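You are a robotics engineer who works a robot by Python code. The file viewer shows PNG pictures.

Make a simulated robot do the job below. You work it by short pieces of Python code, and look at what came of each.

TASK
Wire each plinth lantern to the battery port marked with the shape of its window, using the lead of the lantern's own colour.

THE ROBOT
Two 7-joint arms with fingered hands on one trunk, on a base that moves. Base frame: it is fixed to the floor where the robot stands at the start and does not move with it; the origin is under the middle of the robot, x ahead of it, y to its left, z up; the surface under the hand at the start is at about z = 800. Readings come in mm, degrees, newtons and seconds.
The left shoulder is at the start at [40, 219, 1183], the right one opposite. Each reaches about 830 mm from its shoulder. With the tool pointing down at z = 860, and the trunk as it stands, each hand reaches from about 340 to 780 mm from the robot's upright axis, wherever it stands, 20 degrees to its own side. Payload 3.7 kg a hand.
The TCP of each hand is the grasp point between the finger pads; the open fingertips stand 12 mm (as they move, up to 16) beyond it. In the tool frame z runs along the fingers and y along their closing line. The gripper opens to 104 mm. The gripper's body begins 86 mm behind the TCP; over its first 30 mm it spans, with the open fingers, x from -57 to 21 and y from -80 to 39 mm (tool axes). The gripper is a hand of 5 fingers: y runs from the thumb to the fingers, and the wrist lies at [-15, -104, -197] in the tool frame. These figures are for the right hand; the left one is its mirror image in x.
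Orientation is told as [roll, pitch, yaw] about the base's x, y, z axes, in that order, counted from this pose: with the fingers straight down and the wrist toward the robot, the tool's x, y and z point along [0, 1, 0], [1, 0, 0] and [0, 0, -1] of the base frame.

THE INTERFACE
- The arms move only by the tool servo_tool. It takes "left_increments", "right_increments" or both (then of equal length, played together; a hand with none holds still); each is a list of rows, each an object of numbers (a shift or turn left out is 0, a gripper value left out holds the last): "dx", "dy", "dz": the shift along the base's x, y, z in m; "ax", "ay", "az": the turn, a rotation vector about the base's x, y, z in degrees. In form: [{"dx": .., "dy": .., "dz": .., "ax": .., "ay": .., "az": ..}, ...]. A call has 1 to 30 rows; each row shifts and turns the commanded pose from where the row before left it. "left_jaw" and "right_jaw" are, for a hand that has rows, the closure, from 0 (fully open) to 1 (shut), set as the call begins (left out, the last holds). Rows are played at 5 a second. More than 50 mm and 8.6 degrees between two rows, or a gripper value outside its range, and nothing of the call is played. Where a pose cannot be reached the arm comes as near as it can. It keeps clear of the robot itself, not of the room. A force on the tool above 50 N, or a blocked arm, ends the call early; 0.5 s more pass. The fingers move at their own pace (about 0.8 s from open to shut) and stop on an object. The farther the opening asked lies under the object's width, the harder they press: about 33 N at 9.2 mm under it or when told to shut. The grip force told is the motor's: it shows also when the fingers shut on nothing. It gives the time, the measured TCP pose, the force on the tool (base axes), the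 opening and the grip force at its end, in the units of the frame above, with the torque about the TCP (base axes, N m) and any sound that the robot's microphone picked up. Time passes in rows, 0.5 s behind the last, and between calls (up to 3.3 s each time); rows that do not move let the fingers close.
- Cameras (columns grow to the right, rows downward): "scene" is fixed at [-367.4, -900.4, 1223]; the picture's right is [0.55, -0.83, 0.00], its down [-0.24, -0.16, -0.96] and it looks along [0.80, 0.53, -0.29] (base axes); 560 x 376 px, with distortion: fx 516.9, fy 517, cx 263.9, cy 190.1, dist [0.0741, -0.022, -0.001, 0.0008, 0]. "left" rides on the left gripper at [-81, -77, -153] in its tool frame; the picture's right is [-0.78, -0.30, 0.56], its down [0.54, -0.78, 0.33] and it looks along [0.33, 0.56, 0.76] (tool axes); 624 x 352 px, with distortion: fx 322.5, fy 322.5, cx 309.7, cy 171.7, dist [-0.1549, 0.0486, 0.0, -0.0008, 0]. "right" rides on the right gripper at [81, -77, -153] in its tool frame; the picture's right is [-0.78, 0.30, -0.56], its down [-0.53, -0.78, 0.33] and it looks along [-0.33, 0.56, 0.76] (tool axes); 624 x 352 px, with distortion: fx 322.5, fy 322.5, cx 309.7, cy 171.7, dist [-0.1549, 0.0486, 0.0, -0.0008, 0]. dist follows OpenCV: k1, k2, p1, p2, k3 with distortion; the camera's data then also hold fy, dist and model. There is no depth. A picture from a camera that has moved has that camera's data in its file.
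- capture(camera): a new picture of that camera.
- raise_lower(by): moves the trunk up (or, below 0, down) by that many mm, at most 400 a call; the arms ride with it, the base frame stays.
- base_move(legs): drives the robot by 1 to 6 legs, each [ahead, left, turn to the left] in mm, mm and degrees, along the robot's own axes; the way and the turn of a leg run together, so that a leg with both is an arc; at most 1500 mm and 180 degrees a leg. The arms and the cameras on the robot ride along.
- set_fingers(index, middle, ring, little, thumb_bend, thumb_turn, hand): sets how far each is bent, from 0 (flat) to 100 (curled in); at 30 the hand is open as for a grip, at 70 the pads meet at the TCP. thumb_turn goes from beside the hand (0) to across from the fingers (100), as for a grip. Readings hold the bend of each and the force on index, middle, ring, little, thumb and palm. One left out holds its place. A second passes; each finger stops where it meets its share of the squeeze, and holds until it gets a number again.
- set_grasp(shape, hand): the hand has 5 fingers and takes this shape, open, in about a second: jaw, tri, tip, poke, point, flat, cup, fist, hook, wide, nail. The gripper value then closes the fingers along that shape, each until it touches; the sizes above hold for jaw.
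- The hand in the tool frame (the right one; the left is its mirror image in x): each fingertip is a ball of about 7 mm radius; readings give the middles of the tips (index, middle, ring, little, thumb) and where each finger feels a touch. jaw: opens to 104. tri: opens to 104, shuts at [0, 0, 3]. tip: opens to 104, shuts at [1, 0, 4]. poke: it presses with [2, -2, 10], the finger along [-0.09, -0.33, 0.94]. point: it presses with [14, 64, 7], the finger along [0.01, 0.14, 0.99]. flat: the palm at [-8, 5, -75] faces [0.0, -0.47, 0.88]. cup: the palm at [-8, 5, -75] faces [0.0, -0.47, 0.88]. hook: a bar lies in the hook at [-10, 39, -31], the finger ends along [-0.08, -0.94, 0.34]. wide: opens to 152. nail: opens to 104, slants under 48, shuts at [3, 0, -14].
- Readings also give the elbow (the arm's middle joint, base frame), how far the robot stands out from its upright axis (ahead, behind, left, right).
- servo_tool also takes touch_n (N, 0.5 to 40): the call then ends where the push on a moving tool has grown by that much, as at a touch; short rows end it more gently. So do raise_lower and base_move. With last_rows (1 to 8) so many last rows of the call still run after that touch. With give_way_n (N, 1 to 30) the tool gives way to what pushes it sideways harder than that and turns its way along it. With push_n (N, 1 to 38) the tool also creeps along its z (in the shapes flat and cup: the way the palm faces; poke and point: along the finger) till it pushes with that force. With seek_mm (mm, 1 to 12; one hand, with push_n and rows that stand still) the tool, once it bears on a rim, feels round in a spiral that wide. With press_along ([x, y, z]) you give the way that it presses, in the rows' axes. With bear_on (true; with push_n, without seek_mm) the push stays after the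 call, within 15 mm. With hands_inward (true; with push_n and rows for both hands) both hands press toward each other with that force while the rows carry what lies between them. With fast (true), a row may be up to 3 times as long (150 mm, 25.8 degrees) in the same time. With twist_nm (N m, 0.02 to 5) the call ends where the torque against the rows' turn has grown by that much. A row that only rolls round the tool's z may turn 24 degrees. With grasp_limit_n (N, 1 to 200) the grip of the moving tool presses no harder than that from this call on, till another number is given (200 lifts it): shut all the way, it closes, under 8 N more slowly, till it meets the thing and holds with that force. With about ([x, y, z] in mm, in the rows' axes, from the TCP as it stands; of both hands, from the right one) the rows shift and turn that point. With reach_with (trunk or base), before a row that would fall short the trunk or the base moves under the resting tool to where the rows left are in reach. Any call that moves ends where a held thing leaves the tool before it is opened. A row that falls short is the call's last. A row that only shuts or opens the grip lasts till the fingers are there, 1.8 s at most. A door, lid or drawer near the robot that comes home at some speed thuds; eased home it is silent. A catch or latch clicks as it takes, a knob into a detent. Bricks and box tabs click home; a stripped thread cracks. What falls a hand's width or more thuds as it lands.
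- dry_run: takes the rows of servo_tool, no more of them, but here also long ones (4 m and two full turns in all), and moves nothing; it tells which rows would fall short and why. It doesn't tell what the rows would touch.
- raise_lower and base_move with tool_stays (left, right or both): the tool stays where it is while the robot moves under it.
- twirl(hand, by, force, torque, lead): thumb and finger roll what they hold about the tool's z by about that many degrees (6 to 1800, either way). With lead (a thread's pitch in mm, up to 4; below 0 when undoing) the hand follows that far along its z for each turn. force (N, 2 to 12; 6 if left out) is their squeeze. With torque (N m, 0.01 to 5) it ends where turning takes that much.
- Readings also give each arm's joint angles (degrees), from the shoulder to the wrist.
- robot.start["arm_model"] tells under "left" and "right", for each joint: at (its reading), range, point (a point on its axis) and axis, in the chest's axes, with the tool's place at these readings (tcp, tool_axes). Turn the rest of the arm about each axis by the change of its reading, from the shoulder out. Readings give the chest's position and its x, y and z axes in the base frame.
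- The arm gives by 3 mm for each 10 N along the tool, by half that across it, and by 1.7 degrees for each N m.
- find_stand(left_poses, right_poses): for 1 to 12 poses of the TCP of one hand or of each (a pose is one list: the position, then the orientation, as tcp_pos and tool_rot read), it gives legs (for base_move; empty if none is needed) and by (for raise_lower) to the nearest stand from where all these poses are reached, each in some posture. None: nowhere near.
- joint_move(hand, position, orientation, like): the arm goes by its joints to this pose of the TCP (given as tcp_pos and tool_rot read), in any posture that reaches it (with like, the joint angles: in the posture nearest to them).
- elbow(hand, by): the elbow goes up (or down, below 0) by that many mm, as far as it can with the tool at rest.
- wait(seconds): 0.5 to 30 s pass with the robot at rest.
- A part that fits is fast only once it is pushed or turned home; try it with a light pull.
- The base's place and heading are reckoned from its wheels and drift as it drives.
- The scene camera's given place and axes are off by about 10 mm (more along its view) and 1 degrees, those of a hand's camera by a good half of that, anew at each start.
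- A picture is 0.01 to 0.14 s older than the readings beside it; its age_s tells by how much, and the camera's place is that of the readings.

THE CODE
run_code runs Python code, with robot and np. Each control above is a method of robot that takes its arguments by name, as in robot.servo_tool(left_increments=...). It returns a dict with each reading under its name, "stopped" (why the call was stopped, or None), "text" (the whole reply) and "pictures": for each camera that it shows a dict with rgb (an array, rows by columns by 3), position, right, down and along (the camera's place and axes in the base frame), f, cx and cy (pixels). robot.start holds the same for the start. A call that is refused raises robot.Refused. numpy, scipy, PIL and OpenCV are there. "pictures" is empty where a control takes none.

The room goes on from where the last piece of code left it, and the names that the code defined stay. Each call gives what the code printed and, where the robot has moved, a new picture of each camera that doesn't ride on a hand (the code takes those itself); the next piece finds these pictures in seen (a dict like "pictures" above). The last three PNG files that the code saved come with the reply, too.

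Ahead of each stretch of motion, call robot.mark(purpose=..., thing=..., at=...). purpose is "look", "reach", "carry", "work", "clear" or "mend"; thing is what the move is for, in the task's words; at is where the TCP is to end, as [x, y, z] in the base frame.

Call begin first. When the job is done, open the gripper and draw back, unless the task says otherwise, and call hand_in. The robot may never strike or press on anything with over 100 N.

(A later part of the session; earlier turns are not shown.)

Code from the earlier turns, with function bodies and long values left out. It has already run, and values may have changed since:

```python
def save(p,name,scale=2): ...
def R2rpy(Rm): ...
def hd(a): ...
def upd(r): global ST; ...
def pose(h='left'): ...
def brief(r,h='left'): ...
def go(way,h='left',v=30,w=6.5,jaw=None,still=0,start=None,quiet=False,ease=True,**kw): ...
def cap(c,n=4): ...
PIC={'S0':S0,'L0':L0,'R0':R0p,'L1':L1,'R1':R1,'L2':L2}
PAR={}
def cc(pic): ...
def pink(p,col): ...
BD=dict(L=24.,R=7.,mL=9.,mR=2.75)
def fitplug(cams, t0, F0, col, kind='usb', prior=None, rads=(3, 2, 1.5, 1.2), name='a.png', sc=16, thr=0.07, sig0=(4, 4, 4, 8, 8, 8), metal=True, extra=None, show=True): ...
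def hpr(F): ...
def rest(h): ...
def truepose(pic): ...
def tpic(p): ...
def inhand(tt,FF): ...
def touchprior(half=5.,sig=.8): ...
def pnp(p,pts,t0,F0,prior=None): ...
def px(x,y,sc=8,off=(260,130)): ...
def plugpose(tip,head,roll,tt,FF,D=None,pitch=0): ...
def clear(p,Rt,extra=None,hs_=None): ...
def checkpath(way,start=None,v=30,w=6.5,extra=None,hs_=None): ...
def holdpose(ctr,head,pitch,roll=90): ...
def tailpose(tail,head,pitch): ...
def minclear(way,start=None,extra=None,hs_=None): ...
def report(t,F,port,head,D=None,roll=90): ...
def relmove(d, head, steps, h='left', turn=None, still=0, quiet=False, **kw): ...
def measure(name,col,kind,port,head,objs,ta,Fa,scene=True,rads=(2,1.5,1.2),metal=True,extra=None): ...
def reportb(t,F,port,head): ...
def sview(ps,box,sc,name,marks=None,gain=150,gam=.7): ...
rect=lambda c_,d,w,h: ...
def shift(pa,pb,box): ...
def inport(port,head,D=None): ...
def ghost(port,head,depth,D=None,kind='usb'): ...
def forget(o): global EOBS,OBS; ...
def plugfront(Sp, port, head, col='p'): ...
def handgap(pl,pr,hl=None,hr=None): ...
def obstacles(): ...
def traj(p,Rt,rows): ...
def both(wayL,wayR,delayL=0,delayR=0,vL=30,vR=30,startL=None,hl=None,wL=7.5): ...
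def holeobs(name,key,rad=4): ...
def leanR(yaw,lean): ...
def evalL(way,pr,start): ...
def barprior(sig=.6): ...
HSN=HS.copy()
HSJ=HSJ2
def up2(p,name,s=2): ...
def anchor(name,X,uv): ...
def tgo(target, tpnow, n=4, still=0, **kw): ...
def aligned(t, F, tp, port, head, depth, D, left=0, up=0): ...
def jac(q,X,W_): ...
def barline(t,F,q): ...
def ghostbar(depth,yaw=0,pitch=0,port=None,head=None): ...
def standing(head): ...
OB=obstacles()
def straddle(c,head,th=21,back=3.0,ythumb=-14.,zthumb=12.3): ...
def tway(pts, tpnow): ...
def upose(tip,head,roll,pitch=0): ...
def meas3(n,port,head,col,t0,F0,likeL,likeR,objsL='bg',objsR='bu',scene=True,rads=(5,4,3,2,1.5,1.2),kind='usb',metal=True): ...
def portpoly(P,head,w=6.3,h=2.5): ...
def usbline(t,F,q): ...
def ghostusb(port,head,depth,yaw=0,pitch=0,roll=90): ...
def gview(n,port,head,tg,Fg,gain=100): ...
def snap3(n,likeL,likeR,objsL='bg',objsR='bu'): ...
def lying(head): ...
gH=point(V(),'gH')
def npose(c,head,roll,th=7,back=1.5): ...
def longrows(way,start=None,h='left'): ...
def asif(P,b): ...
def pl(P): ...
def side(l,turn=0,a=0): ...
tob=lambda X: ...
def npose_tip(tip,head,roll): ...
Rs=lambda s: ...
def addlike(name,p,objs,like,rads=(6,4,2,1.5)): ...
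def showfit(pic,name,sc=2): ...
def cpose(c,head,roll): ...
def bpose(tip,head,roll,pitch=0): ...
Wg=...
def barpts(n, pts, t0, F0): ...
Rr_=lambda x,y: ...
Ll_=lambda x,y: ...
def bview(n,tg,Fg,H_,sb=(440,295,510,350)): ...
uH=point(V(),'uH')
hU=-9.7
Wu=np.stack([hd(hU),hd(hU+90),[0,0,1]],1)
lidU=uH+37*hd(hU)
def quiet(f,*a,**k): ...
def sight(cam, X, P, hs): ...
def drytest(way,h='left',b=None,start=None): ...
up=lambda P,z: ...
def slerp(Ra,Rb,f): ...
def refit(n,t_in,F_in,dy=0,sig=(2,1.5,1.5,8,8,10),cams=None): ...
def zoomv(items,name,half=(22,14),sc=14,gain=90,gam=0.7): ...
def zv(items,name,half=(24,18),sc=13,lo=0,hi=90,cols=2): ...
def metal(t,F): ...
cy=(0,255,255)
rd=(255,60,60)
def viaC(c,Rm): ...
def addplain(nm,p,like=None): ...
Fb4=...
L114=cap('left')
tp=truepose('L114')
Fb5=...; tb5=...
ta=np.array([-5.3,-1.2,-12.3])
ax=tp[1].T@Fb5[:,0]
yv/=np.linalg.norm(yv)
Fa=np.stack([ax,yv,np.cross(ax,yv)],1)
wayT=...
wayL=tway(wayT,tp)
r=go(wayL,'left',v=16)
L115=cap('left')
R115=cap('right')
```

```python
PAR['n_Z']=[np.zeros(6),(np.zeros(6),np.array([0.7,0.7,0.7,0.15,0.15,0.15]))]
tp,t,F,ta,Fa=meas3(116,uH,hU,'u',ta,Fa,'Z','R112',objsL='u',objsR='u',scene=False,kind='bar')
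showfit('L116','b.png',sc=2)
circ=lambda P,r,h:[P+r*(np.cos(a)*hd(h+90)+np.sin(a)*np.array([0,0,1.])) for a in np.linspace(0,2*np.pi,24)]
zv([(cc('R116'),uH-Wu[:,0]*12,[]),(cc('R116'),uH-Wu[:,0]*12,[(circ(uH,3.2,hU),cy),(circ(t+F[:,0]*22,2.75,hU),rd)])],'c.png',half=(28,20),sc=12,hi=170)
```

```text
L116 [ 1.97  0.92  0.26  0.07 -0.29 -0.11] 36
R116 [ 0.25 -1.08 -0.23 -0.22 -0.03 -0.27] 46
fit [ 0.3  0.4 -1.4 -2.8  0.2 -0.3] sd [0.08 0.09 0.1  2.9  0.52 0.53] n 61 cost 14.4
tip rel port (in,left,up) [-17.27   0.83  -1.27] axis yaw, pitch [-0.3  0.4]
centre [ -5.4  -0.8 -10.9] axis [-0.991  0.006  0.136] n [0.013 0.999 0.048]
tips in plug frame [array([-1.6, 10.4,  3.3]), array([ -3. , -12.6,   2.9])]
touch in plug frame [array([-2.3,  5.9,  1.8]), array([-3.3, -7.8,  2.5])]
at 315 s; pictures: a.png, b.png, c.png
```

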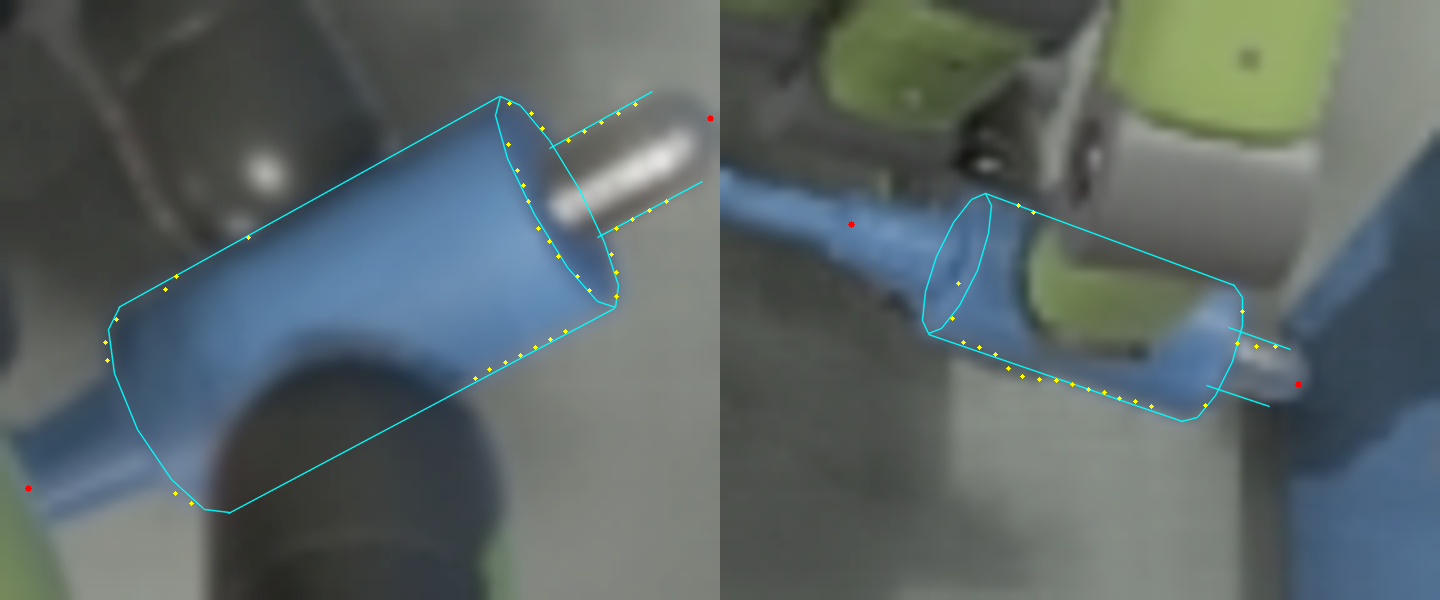

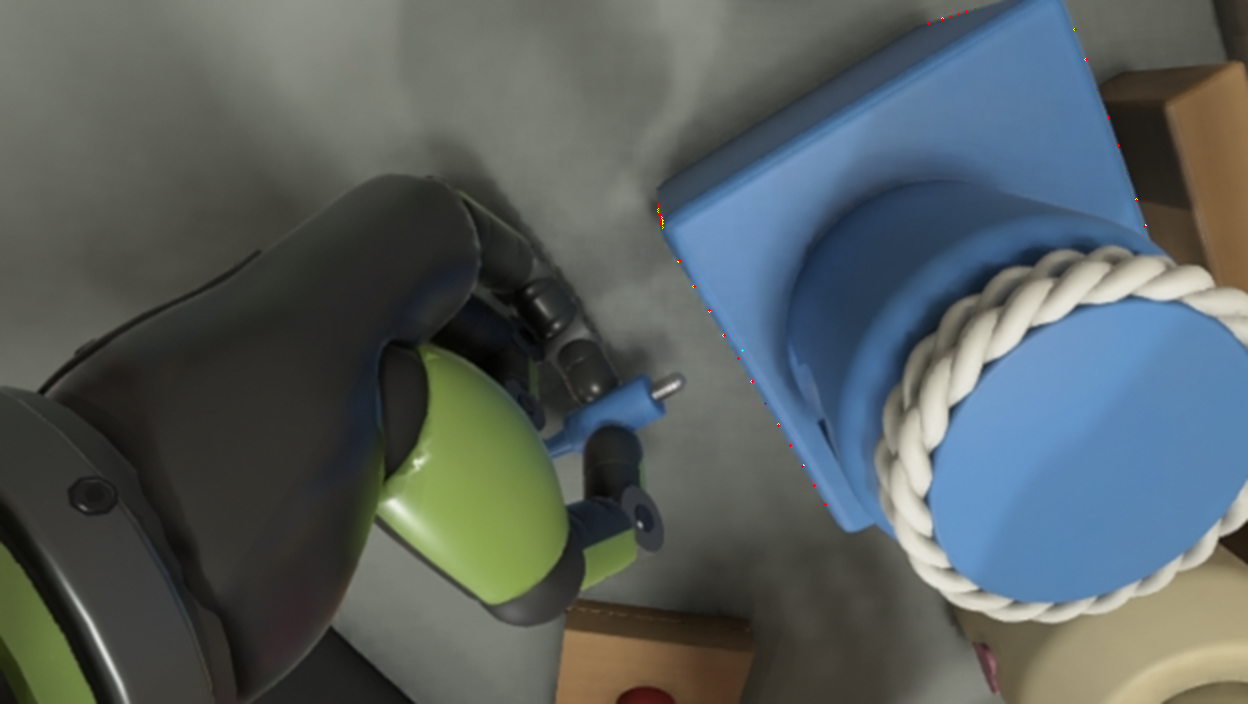

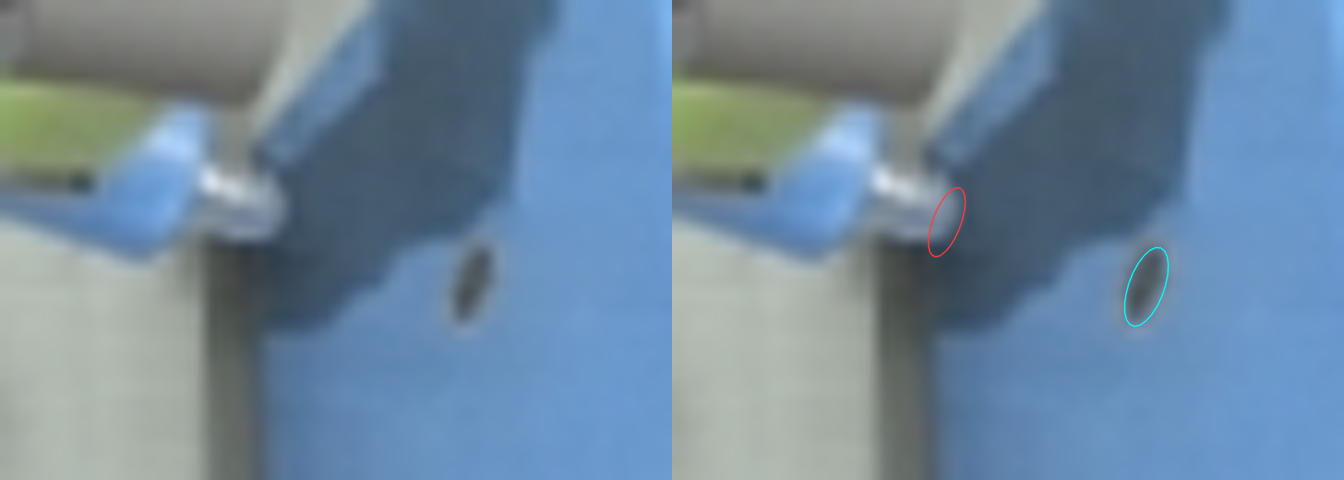

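```python
tg_=aligned(t,F,tp,uH,hU,-4,BD,up=-0.4)
print(tg_[0]-tp[0],R2rpy(tg_[1]),R2rpy(tp[1]))
tg_=(tg_[0],tg_[1])
robot.mark(purpose="work",thing="blue lead's round plug into the blue lantern",at=list(np.round(pose('left')[0]+Wu@np.array([27,0,0]))))
tgo(tg_,tp,n=3)
tp,t,F,ta,Fa=meas3(117,uH,hU,'u',ta,Fa,'L116','R116',objsL='u',objsR='u',scene=False,kind='bar')
zv([(cc('R117'),uH-Wu[:,0]*6,[]),(cc('R117'),uH-Wu[:,0]*6,[(circ(uH,3.2,hU),cy),(circ(t+F[:,0]*22,2.75,hU),rd)]),(cc('L117'),uH-Wu[:,0]*6,[]),(cc('L117'),uH-Wu[:,0]*6,[(circ(uH,3.2,hU),cy),(circ(t+F[:,0]*22,2.75,hU),rd)])],'c.png',half=(28,20),sc=12,hi=170)
```

```text
[12.9 -3.2  1. ] [-8.2 50.9 79.8] [-8.9 50.9 78.9]
shift [12.9 -3.2  1. ] turn [0.1 0.4 0.3]
None [13.1 -3.3  0.6] [0.4, -0.2, 0.7]
L117 [ 1.49  0.7  -0.6  -0.03 -0.14 -0.1 ] 49
R117 [ 0.15 -1.17 -0.11 -0.22 -0.01 -0.26] 38
fit [-0.1  0.3 -0.5  4.1 -0.  -0.1] sd [0.09 0.09 0.1  2.6  0.61 0.49] n 61 cost 13.7
tip rel port (in,left,up) [-3.78 -0.41 -0.67] axis yaw, pitch [-0.  -0.1]
centre [ -5.2  -0.6 -10.4] axis [-0.991  0.005  0.135] n [ 0.002  1.    -0.022]
tips in plug frame [array([-1.4, 10.3,  3.1]), array([ -2.9, -12.6,   4.3])]
touch in plug frame [array([-2.4,  5.8,  2.3]), array([-2.1, -7.5,  3.8])]
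at 316 s; pictures: scene, a.png, c.png
```

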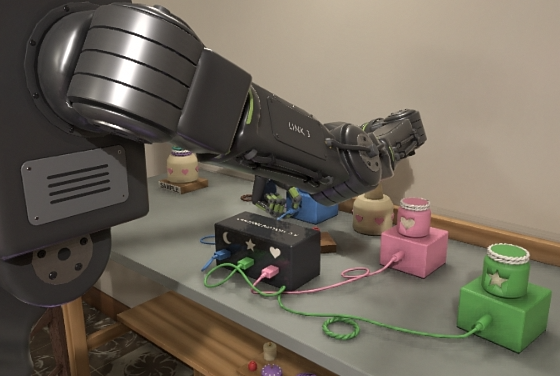

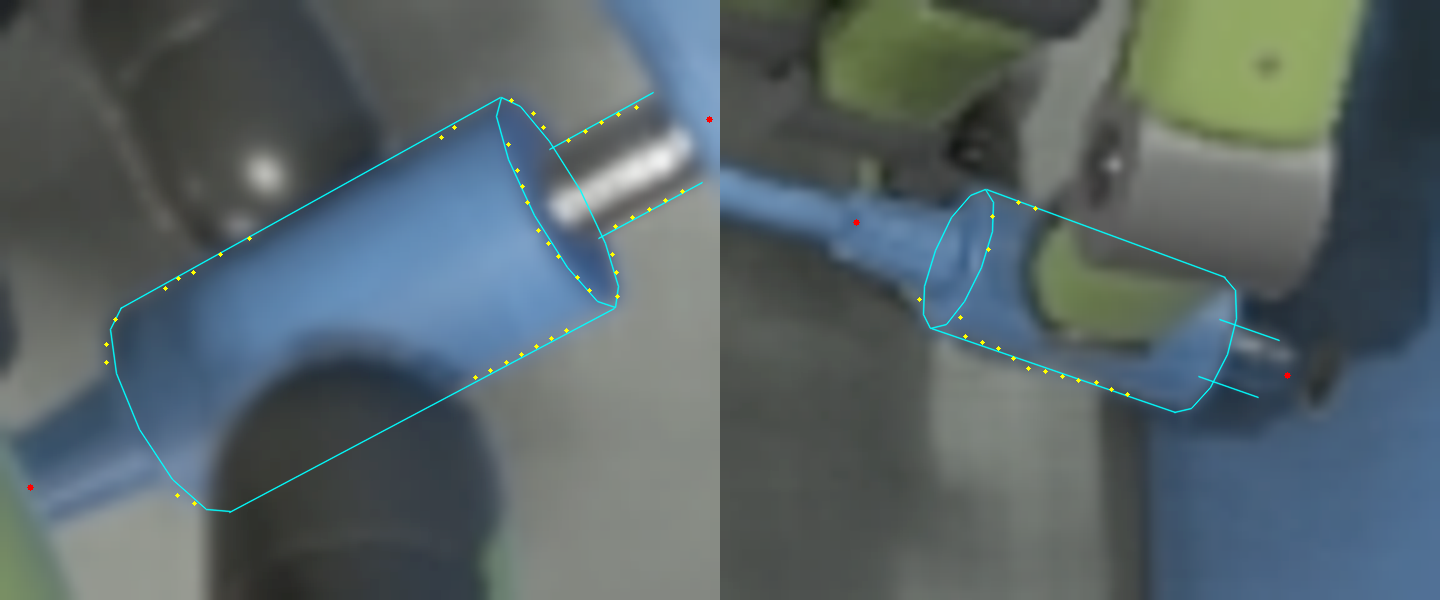

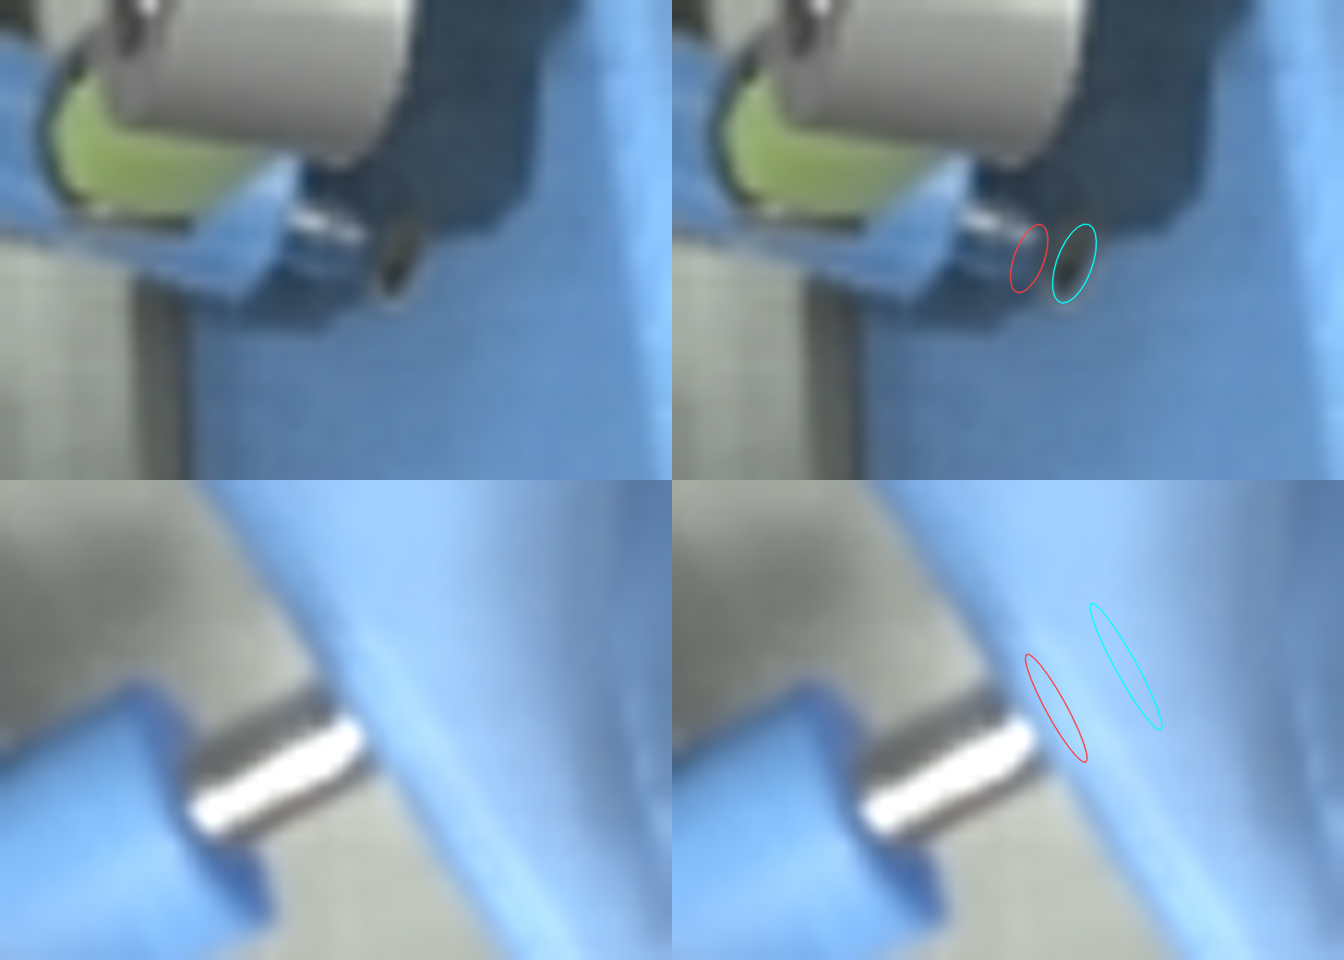

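```python
r=relmove([(1,0.3,0.3),(9,0,0)],hU,[1,7],touch_n=2.5)
tp,t,F,tax,Fax=meas3(118,uH,hU,'u',ta,Fa,'L117','R117',objsL='u',objsR='u',scene=False,kind='bar',metal=False)
zv([(cc('R118'),uH-Wu[:,0]*6,[]),(cc('R118'),uH-Wu[:,0]*6,[(circ(uH,3.2,hU),cy),(circ(t+F[:,0]*22,2.75,hU),rd)])],'c.png',half=(28,20),sc=12,hi=150)
```

```text
t 318.0 stopped: stopped in row 7 (left hand): the force on the tool changed by as much as was asked; the commanded pose now lies on the row's line, as far along as the tool got
   tcp_pos [610.2, -359.9, 823.2]
   tool_rot [-7.7, 50.8, 80.3]
   wrist_force [0.0, 0.4, 0.4]
   moment [-0.02, -0.01, -0.06]
   opening 7.7
   grasp_force 5.9
   finger forces [5.3, 0.1, 0.0, 0.0, 4.9, 0.0]
   fingertips [[-4.2, 9.7, -13.9], [8.4, -3.2, -58.7], [24.8, -5.4, -64.9], [37.6, -6.3, -70.4], [-1.7, -12.5, -14.3]]
   joint angles [66.3, 12.4, -63.6, 39.5, 69.8, -73.5, 116.5]
   elbow [326.3, -126.2, 1070.7]
   left_touch [[-2.9, 5.4, -13.4], None, None, None, [-1.4, -7.8, -13.2]]
   left joints allow a turn about the tool's z of [80.0, -10.0]
   stops so far 1
   stopped in row 7 (left hand) the force on the tool changed by as much as was asked; the commanded pose now lies on the row's line, as far along as the tool got
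   moved (in,left,up) [ 5.3  0.2 -1.6] force [-0.1  0.4  0.4]
L118 [ 3.27  0.97 -0.72 -0.05 -0.32 -0.21] 46
R118 [ 0.24 -1.06 -0.21 -0.2  -0.   -0.28] 34
fit [-0.6 -0.1 -0.  -0.9  1.8  0.2] sd [0.13 0.1  0.14 2.82 0.92 0.59] n 43 cost 7.7
tip rel port (in,left,up) [ 1.77 -0.71 -1.01] axis yaw, pitch [-1.3 -1.1]
centre [ -4.6  -0.6 -10.4] axis [-0.986  0.008  0.166] n [ 0.007  1.    -0.008]
tips in plug frame [array([-0.9, 10.4,  3.3]), array([ -3.6, -11.8,   3.4])]
touch in plug frame [array([-2.1,  6.1,  2.6]), array([-3.7, -7.1,  2.2])]
at 318 s; pictures: scene, a.png, c.png
```

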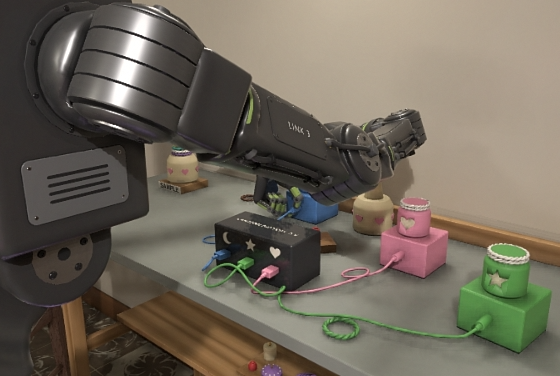

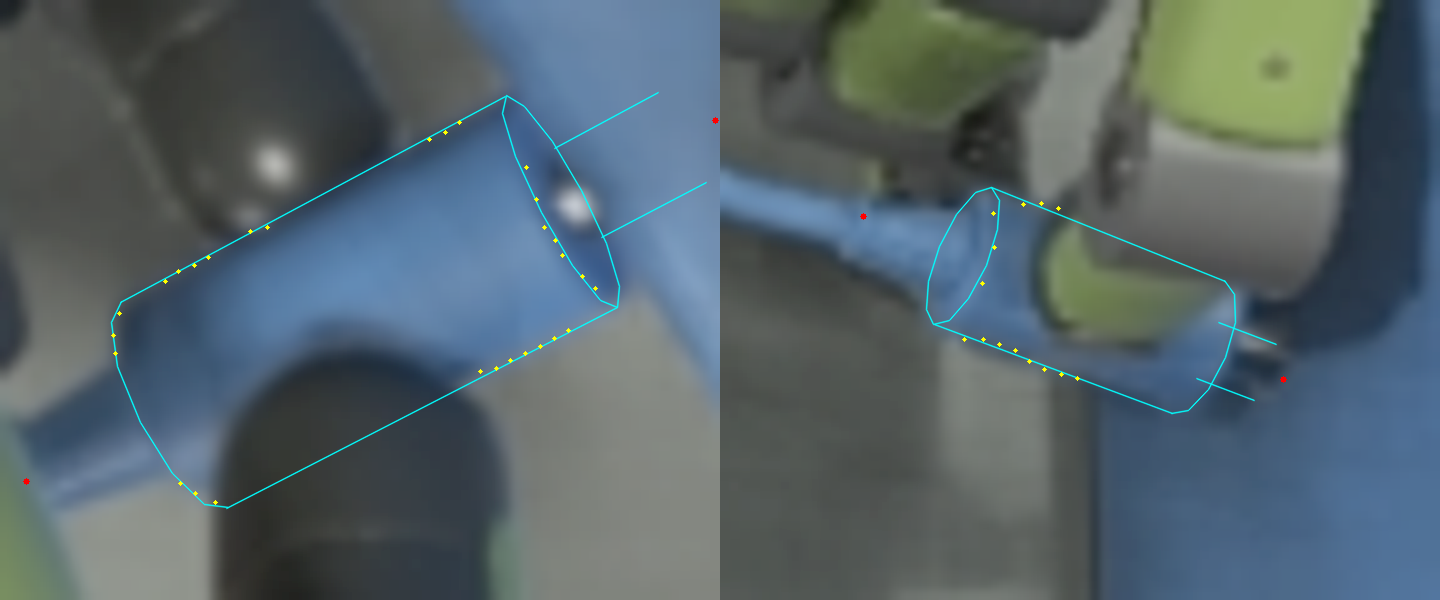

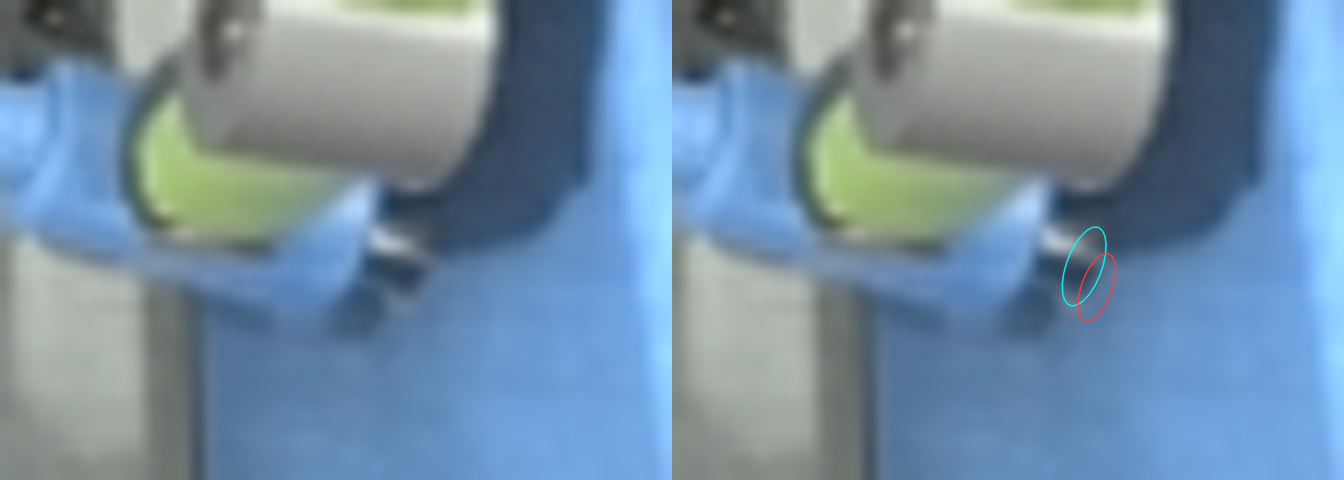

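```python
for i,o in enumerate(OB):
    if o[0] in('bottle','neck'): OB[i]=(o[0],np.array([674,-516,o[1][2]]),o[2],o[3])
tr=truepose('R118'); pr0,Rr0=pose('right'); print(tr[0]-pr0)
Rl=leanR(46,36); cth=np.array([4.3,-18.2,11.8])
pl=np.array([lidU[0]-7,lidU[1]-5,lidU[2]+9])-Rl@cth - (tr[0]-pr0); print(pl,pl-lidU)
wayR=[(np.array([635,-388,962.]),slerp(Rr0,Rl,0.55)),(pl,Rl)]
rl,rr=both([pose('left')],wayR,vR=18,hl=HSN)
print(drytest(wayR+[(pl-np.array([0,0,18]),Rl)],h='right')[0])
pL=pose('left'); print(handgap((pL[0]+Wu[:,0]*12,pL[1]),(pl-np.array([0,0,9]),Rl),HSN,HSJ),[(round(a),b,c) for a,b,c in clear(pl-np.array([0,0,9]),Rl,hs_=HSJ)[:4]])
print(drytest([(pL[0]+Wu[:,0]*22,pL[1])])[0])
```

```text
[-0.7 -1.4 -0.2]
[ 676.8 -360.7  951.4] [ 2.2 -1.  29.4]
7 rows; hand gap [65, 58, 53, 45, 30, 17, 12]
clearance {'table': (np.float64(10.9), 1, 0.0), 'u': (np.float64(14.7), 5, 0.0), 'ujar': (np.float64(20.6), 7, 0.0), 'pring': (np.float64(26.5), 12, 0.0)} wrist 591 591
clearance {'ujar': (np.float64(8.0), 4, 0.92), 'neck': (np.float64(46.4), 20, 0.92)} wrist 630 684
every row is in reach
every row is in reach
(14, 23, 1) [(-1, 'ujar', 4), (40, 'neck', 20), (61, 'u', 4), (87, 'bottle', 6)]
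every row is in reach
at 318 s; pictures: scene
```

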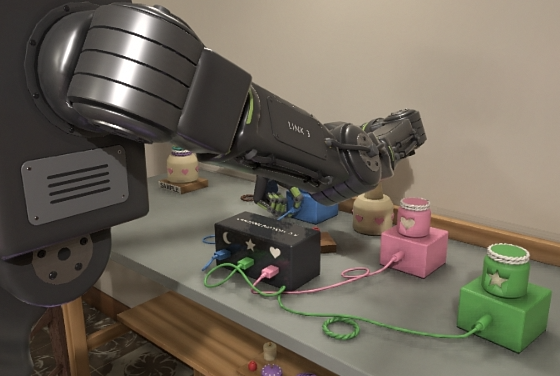

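```python
cth=np.array([4.3,-15,11.8])
pl=np.array([lidU[0]-7,lidU[1]-9,lidU[2]+9])-Rl@cth - (tr[0]-pr0); print(pl-lidU)
wayR=[(np.array([635,-392,962.]),slerp(Rr0,Rl,0.55)),(pl,Rl)]
rl,rr=both([pose('left')],wayR,vR=18,hl=HSN)
robot.mark(purpose="reach",thing="blue lantern's lid (hold it down)",at=list(np.round(pl-np.array([0,0,9]))))
r=robot.servo_tool(right_increments=rr,right_jaw=0.9); upd(r)
print(r['stopped'],r['right_tcp_pos'],r['right_tool_rot'],r['right_wrist_force'],r['right_fingertips'],r['right_joint angles'],r['left_tcp_pos'],r['left_wrist_force'])
L119=cap('left');R119=cap('right');save(L119,'a.png');save(R119,'b.png')
```

```text
[ 0.4 -6.8 27.6]
7 rows; hand gap [66, 60, 57, 49, 35, 23, 18]
clearance {'table': (np.float64(10.9), 1, 0.0), 'u': (np.float64(14.7), 5, 0.0), 'ujar': (np.float64(20.6), 7, 0.0), 'pring': (np.float64(26.5), 12, 0.0)} wrist 591 591
clearance {'ujar': (np.float64(6.1), 4, 0.92), 'neck': (np.float64(42.0), 20, 0.92)} wrist 633 684
every row is in reach
None [674.7, -367.4, 948.4] [0.3, -35.5, 45.9] [-0.2, 0.5, -0.4] [[5.3, 11.9, 4.3], [-11.2, 11.8, 3.9], [-26.7, 12.5, 1.1], [-42.8, 15.0, -11.0], [0.2, -13.9, 3.4]] [65.8, -5.2, -36.9, 27.7, 93.4, -37.9, -67.7] [610.0, -359.5, 823.1] [0.5, 0.5, 0.3]
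at 320 s; pictures: scene, a.png, b.png
```

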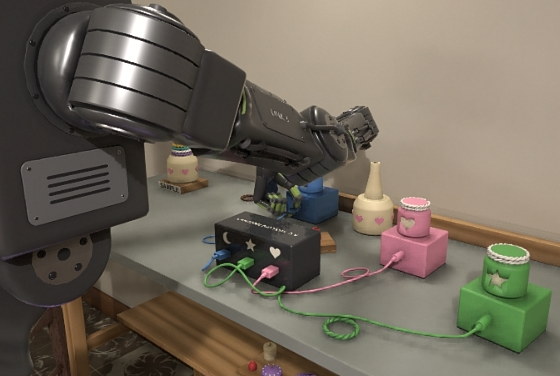

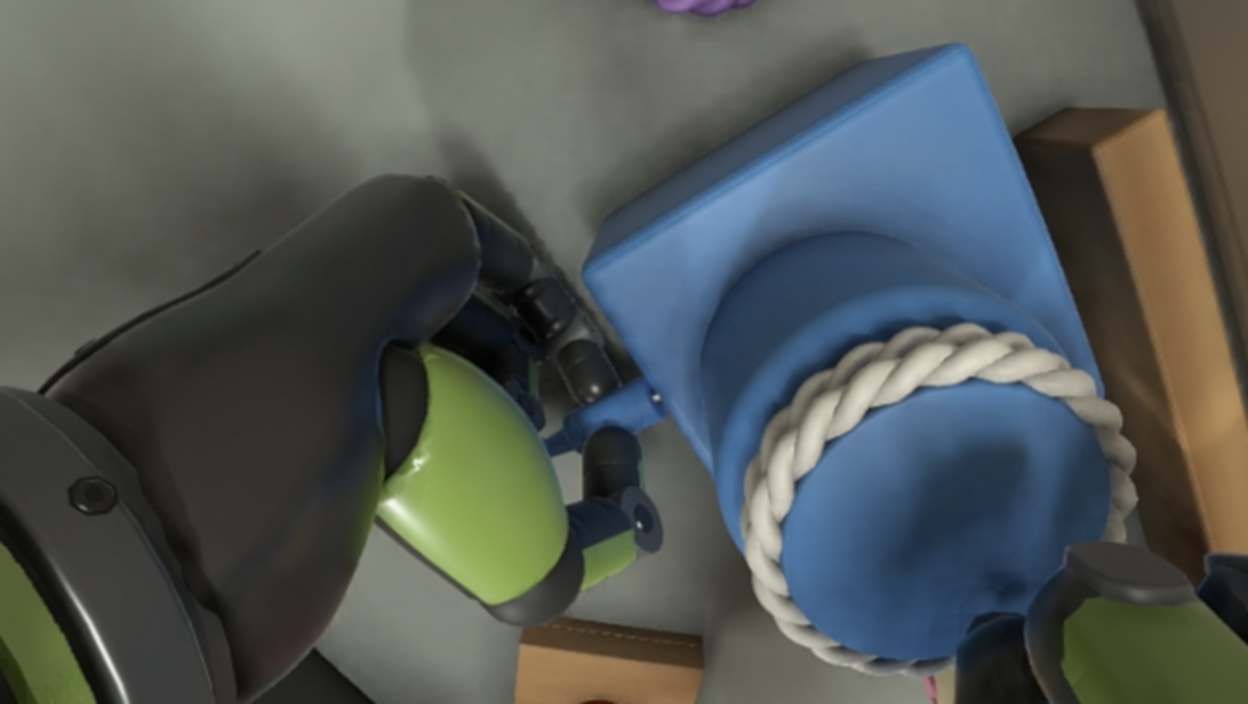

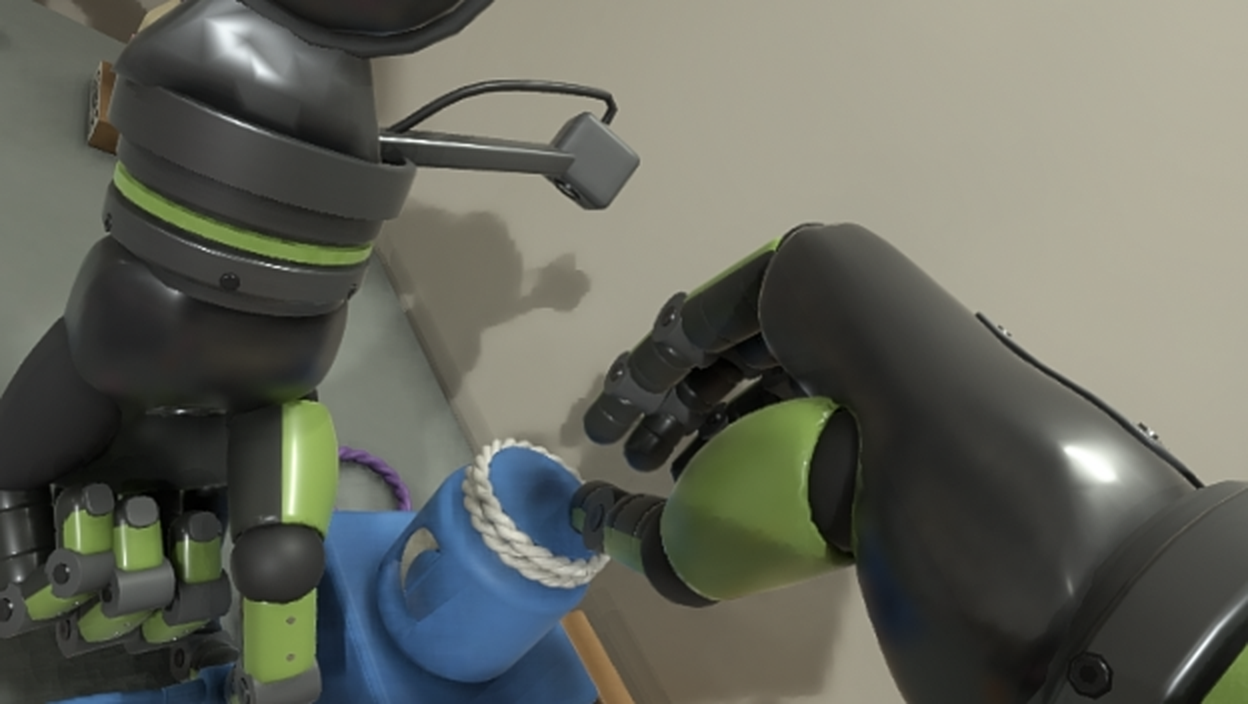

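```python
robot.mark(purpose="work",thing="blue lantern's lid (hold it down)",at=[675,-367,941])
r=robot.servo_tool(right_increments=[{'dx':0.0}]*7,push_n=14,bear_on=True,press_along=[0,0,-1]); upd(r)
print(r['stopped'],r['right_tcp_pos'],r['right_wrist_force'],r['right_finger forces'],r['right_touch'],r['left_tcp_pos'],r['left_wrist_force'])
L120=cap('left');R120=cap('right');save(L120,'a.png'); addlike('L120',L120,'u','L118'); addlike('L119',L119,'u','L118')
tp=truepose('L120')
t,F=fitplug([cc('L120')],tp[0]+tp[1]@tax,tp[1]@Fax,'u','bar',name='b.png',sc=8,rads=(3,2,1.5,1.2),metal=False,sig0=(1.5,0.4,0.4,3,2,2))[:2]; reportb(t,F,uH,hU)
```

```text
None [675.7, -369.7, 940.0] [-2.3, -3.2, 13.6] [0.1, 0.1, 0.1, 0.0, 14.4, 0.0] [None, None, None, None, [4.2, -11.2, 10.5]] [609.3, -359.2, 826.7] [0.1, -0.3, -0.5]
L120 [ 1.52  0.01 -1.   -0.17 -0.18 -0.2 ] 50
L119 [ 3.31  1.13 -0.86 -0.06 -0.33 -0.23] 45
fit [ 0.4 -0.3 -0.2 -0.  -1.5  1.3] sd [0.16 0.19 0.34 2.97 0.97 0.66] n 25 cost 4.1
tip rel port (in,left,up) [ 0.96 -0.49 -0.25] axis yaw, pitch [ 0.7 -1.3]
at 322 s; pictures: scene, a.png, b.png
```

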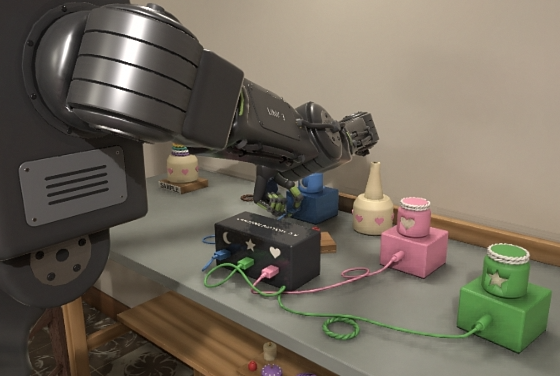

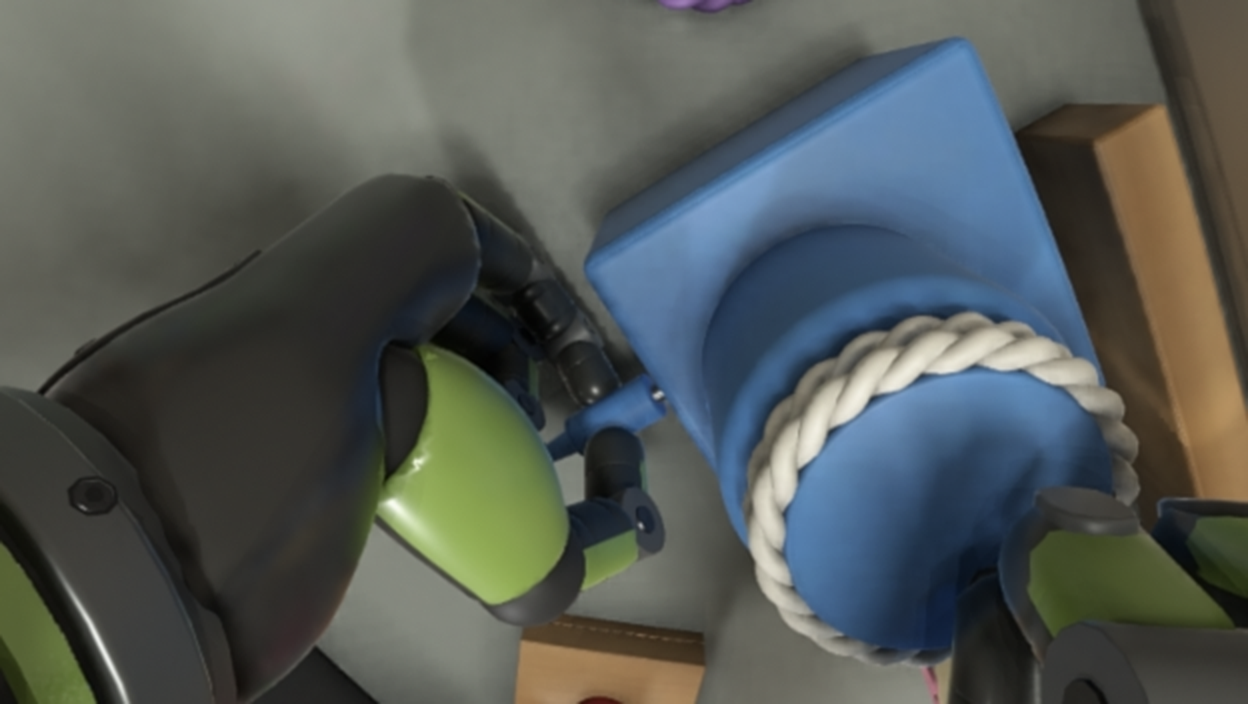

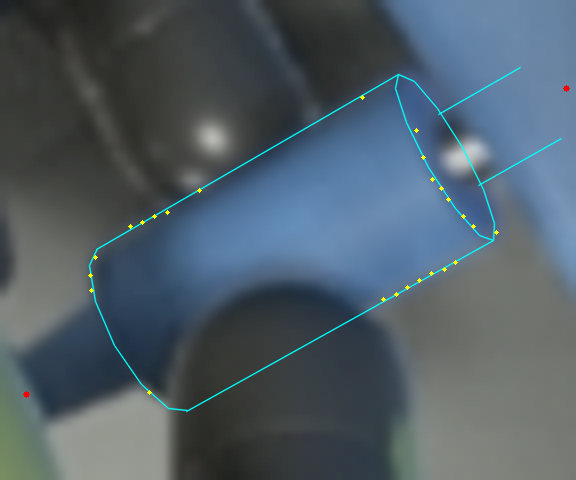

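```python
addlike('R120',R120,'u','R118')
for n in ('L117','L118','L119','L120'):
    q=truepose(n); print(n,Wu.T@(q[0]+q[1]@tax-uH),'tip',Wu.T@(q[0]+q[1]@(tax+22*Fax[:,0])-uH),R2rpy(q[1]),PIC[n]['st']['left_fingertips'][0],PIC[n]['st']['left_fingertips'][4],PIC[n]['st']['chest position'])
t,F=fitplug([cc('L120'),cc('R120')],t,F,'u','bar',name='b.png',sc=10,rads=(4,3,2,1.5,1.2),metal=False,sig0=(1.5,0.7,0.7,3,6,6))[:2]; reportb(t,F,uH,hU)
zv([(cc('L119'),uH-Wu[:,0]*20,[]),(cc('L120'),uH-Wu[:,0]*20,[]),(cc('R119'),uH-Wu[:,0]*22,[]),(cc('R120'),uH-Wu[:,0]*22,[])],'c.png',half=(45,30),sc=8,hi=170)
```

```text
R120 [ 0.18 -0.9  -0.3  -0.13  0.   -0.16] 12
L117 [-26.4  -0.5  -0.6] tip [-4.4 -1.  -1.1] [-7.9 50.9 80. ] [-4.2, 9.7, -13.9] [-3.0, -13.3, -14.8] [-41.0, -338.6, 1187.0]
L118 [-20.2  -0.2  -0.6] tip [ 1.8 -0.7 -1. ] [-8.4 50.8 79.6] [-4.2, 9.7, -13.9] [-1.7, -12.5, -14.3] [-40.8, -338.5, 1187.0]
L119 [-20.5   0.3  -0.8] tip [ 1.5 -0.2 -1.2] [-8.3 50.9 79.6] [-4.2, 9.7, -13.9] [-2.8, -13.8, -14.8] [-40.8, -338.1, 1186.6]
L120 [-21.5  -0.4   0.2] tip [ 0.5 -0.9 -0.3] [-8.1 50.9 79.9] [-4.3, 8.9, -13.3] [-3.3, -14.6, -15.0] [-42.1, -338.9, 1187.0]
fit [-0.3  0.2 -0.4 -0.1  1.1  0.1] sd [0.1  0.09 0.11 2.94 0.77 0.59] n 50 cost 10.8
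tip rel port (in,left,up) [ 0.64 -0.92 -0.97] axis yaw, pitch [-0.1 -2.2]
Traceback (most recent call last):
  File "code228", line 6, in <module>
    zv([(cc('L119'),uH-Wu[:,0]*20,[]),(cc('L120'),uH-Wu[:,0]*20,[]),(cc('R119'),uH-Wu[:,0]*22,[]),(cc('R120'),uH-Wu[:,0]*22,[])],'c.png',half=(45,30),sc=8,hi=170)
                                                                     ~~^^^^^^^^
  File "code14", line 6, in cc
    p=PIC[pic] if isinstance(pic,str) else pic
      ~~~^^^^^
KeyError: 'R119'
at 322 s; pictures: b.png
```

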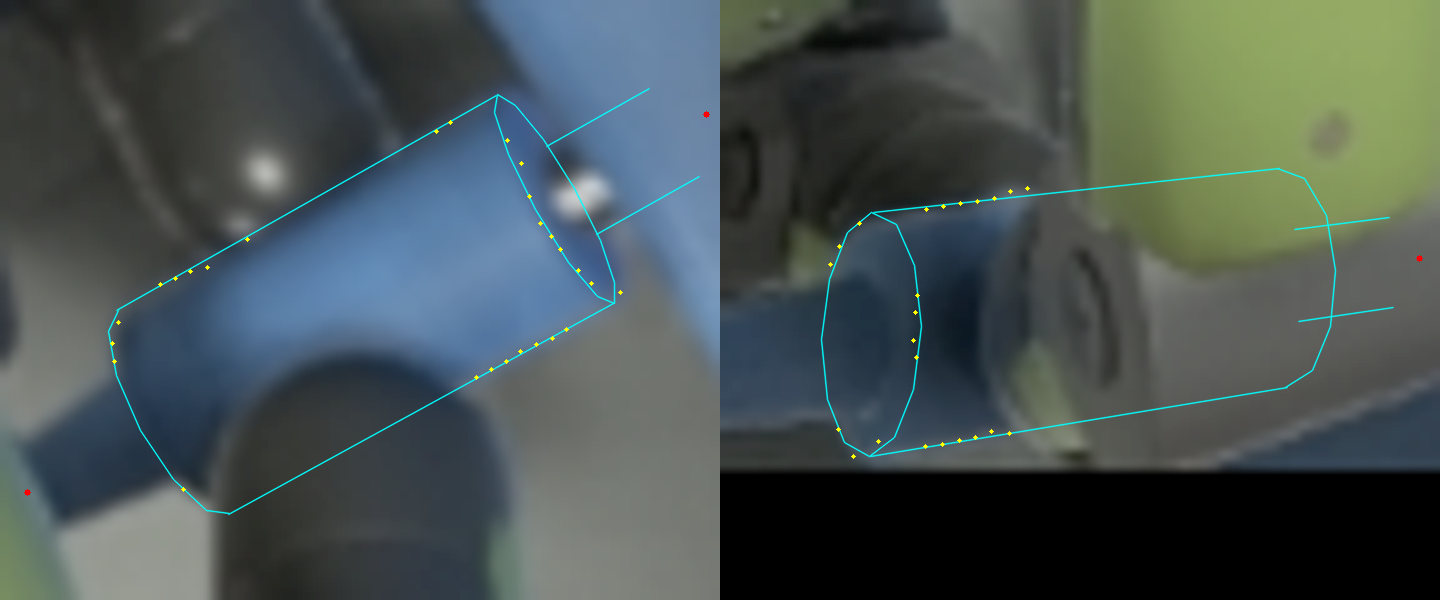

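```python
robot.mark(purpose="work",thing="blue lead's round plug into the blue lantern",at=list(np.round(pose('left')[0]+Wu@np.array([10,0,0]))))
r=relmove([(1.5,0.2,-0.6),(7,0,0)],hU,[1,6],left_jaw=1.0,grasp_limit_n=11,touch_n=5)
def measb(n,like,likeR,t_in,F_in):
    snap3(n,like,likeR,objsL='u',objsR='u'); tp=truepose('L%d'%n)
    t,F=fitplug([cc('L%d'%n),cc('R%d'%n)],tp[0]+tp[1]@t_in,tp[1]@F_in,'u','bar',name='b.png',sc=10,rads=(5,4,3,2,1.5,1.2),metal=False,sig0=(2,1,1,3,6,6))[:2]; reportb(t,F,uH,hU)
    print('centre rel hole',Wu.T@(t-uH),'in tool',tp[1].T@(t-tp[0]))
    return tp,t,F,tp[1].T@(t-tp[0]),tp[1].T@F
tp=truepose('L120'); tax,Fax=tp[1].T@(t-tp[0]),tp[1].T@F
tp,t,F,tax,Fax=measb(121,'L120','R120',tax,Fax)
```

```text
t 323.8 stopped: stopped in row 5 (left hand): the force on the tool changed by as much as was asked; the commanded pose now lies on the row's line, as far along as the tool got
   tcp_pos [612.3, -359.5, 824.1]
   tool_rot [-8.0, 50.8, 80.3]
   wrist_force [-1.2, 0.6, -0.2]
   moment [-0.08, 0.0, 0.06]
   opening 6.8
   grasp_force 11.1
   finger forces [10.8, 0.0, 0.1, 0.0, 9.2, 0.0]
   fingertips [[-4.3, 8.9, -13.3], [8.4, -3.2, -58.7], [24.7, -5.2, -65.9], [37.1, -5.9, -70.5], [-2.6, -13.2, -14.5]]
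   joint angles [66.6, 11.4, -63.4, 37.1, 69.9, -73.1, 115.2]
   elbow [325.7, -132.8, 1071.1]
   left_touch [[-2.8, 3.8, -12.4], None, None, None, [-1.5, -7.3, -14.3]]
   right_still pressing with 14
   right_touch [None, None, None, None, [2.8, -14.0, 10.9]]
   left joints allow a turn about the tool's z of [80.0, -10.0]
   stops so far 1
   stopped in row 5 (left hand) the force on the tool changed by as much as was asked; the commanded pose now lies on the row's line, as far along as the tool got
   moved (in,left,up) [ 3.   0.2 -2.6] force [-1.3  0.4 -0.2]
L121 [ 2.75  0.49  0.23 -0.16 -0.25 -0.14] 41
R121 [ 0.08 -0.45 -0.15 -0.09  0.02 -0.07] 11
fit [-0.7 -0.2  0.2 -0.5  0.3 -3.3] sd [0.13 0.11 0.16 2.96 0.93 0.67] n 38 cost 9.7
tip rel port (in,left,up) [ 2.17 -0.78 -1.43] axis yaw, pitch [-2.5  0.3]
centre rel hole [-19.8   0.2  -1.6] in tool [ -4.   -0.9 -10.2]
at 324 s; pictures: scene, b.png
```

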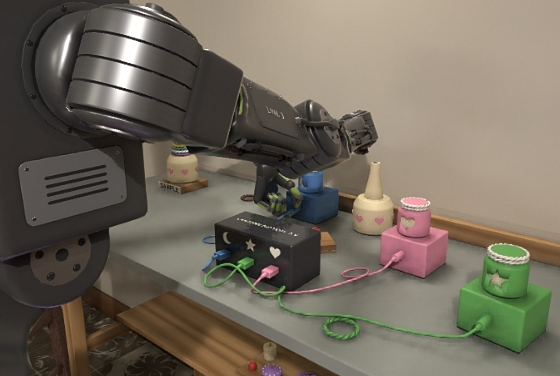

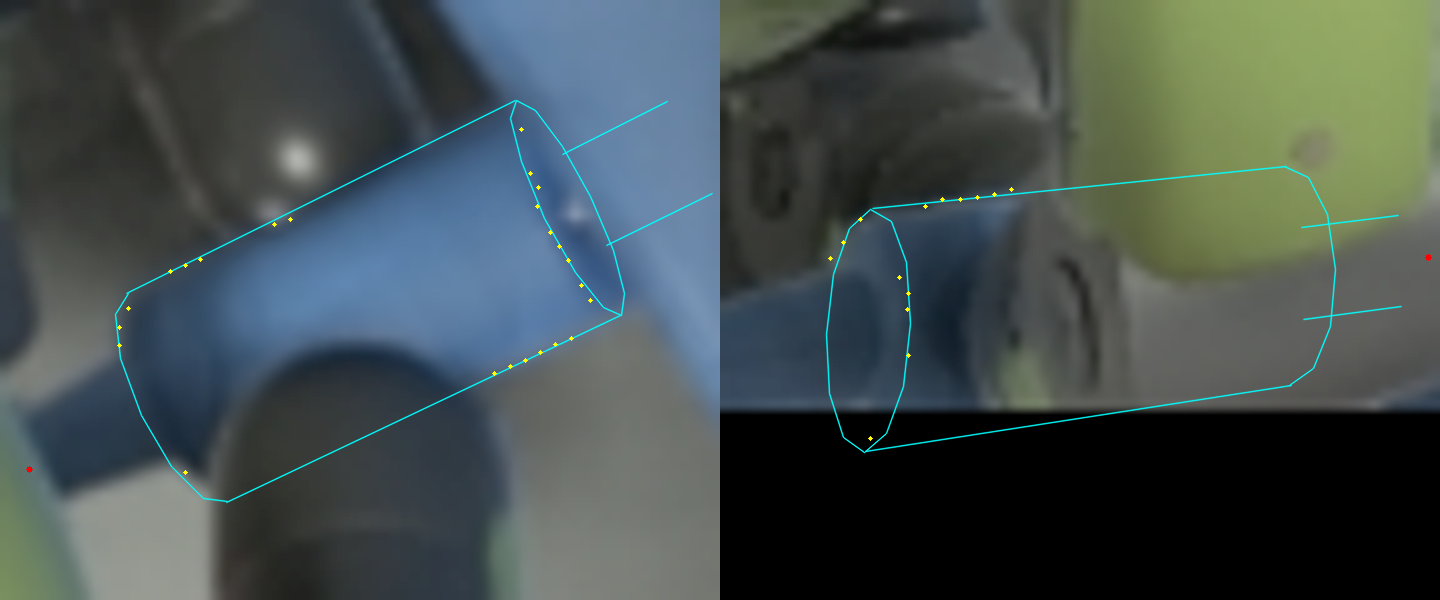

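```python
for n in (80,81,82,83,84):
    s=PIC['L%d'%n]['st']; print(n,s['time'],np.round(Wg.T@(np.array(s['left_tcp_pos'])-gH),1),s['left_wrist_force'],s['left_grasp_force'])
r=relmove([(1,-1,0.3),(9,0,0)],hU,[2,8],left_jaw=1.0,grasp_limit_n=17,touch_n=11)
tp,t,F,tax,Fax=measb(122,'L121','R121',tax,Fax)
```

```text
80 235.7 [-19.8  -5.7  -6.1] [0.4, -0.3, 0.6] 6.2
81 238.7 [-21.5  -9.4  -9.2] [-1.7, -0.3, 0.5] 10.6
82 240.2 [-23.4  -6.9  -3.3] [-2.4, -0.6, 1.2] 10.9
83 242.5 [-18.6  -8.   -1.5] [-3.4, -0.9, 1.4] 14.2
84 245.1 [-9.7 -7.4 -3.7] [-14.8, 2.2, 2.2] 17.4
t 326.0 stopped: stopped in row 8 (left hand): the force on the tool changed by as much as was asked; the commanded pose now lies on the row's line, as far along as the tool got
   tcp_pos [614.4, -360.3, 824.1]
   tool_rot [-7.4, 50.8, 80.7]
   wrist_force [-7.0, 2.3, 0.8]
   moment [-0.02, -0.05, 0.07]
   opening 6.2
   grasp_force 16.6
   finger forces [16.4, 0.1, 0.0, 0.0, 15.1, 0.0]
   fingertips [[-4.3, 8.9, -13.3], [8.4, -3.2, -58.7], [24.7, -5.2, -65.9], [37.1, -5.9, -70.5], [-1.3, -13.3, -15.0]]
   joint angles [67.3, 9.8, -63.0, 33.7, 70.0, -73.1, 113.6]
   elbow [326.3, -140.6, 1074.2]
   left_touch [[-2.2, 3.5, -12.0], None, None, None, [-1.4, -7.8, -13.9]]
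   right_still pressing with 14
   right_touch [None, None, None, None, [2.6, -14.4, 11.0]]
   left joints allow a turn about the tool's z of [80.0, 0.0]
   stops so far 1
   stopped in row 8 (left hand) the force on the tool changed by as much as was asked; the commanded pose now lies on the row's line, as far along as the tool got
   moved (in,left,up) [ 2.2 -0.4  0. ] force [-7.3  1.1  0.8]
L122 [ 2.77 -0.05 -0.23 -0.18 -0.28 -0.31] 46
R122 [ 0.09 -0.21  0.01 -0.03 -0.01 -0.04] 9
fit [-1.6  0.   0.2 -0.2 -5.5 -0.2] sd [0.12 0.1  0.13 2.93 0.77 0.63] n 48 cost 18.2
tip rel port (in,left,up) [ 3.62 -0.13 -0.11] axis yaw, pitch [1.7 3.7]
centre rel hole [-18.3  -0.8  -1.5] in tool [ -2.5  -0.8 -10.7]
at 326 s; pictures: scene, b.png
```

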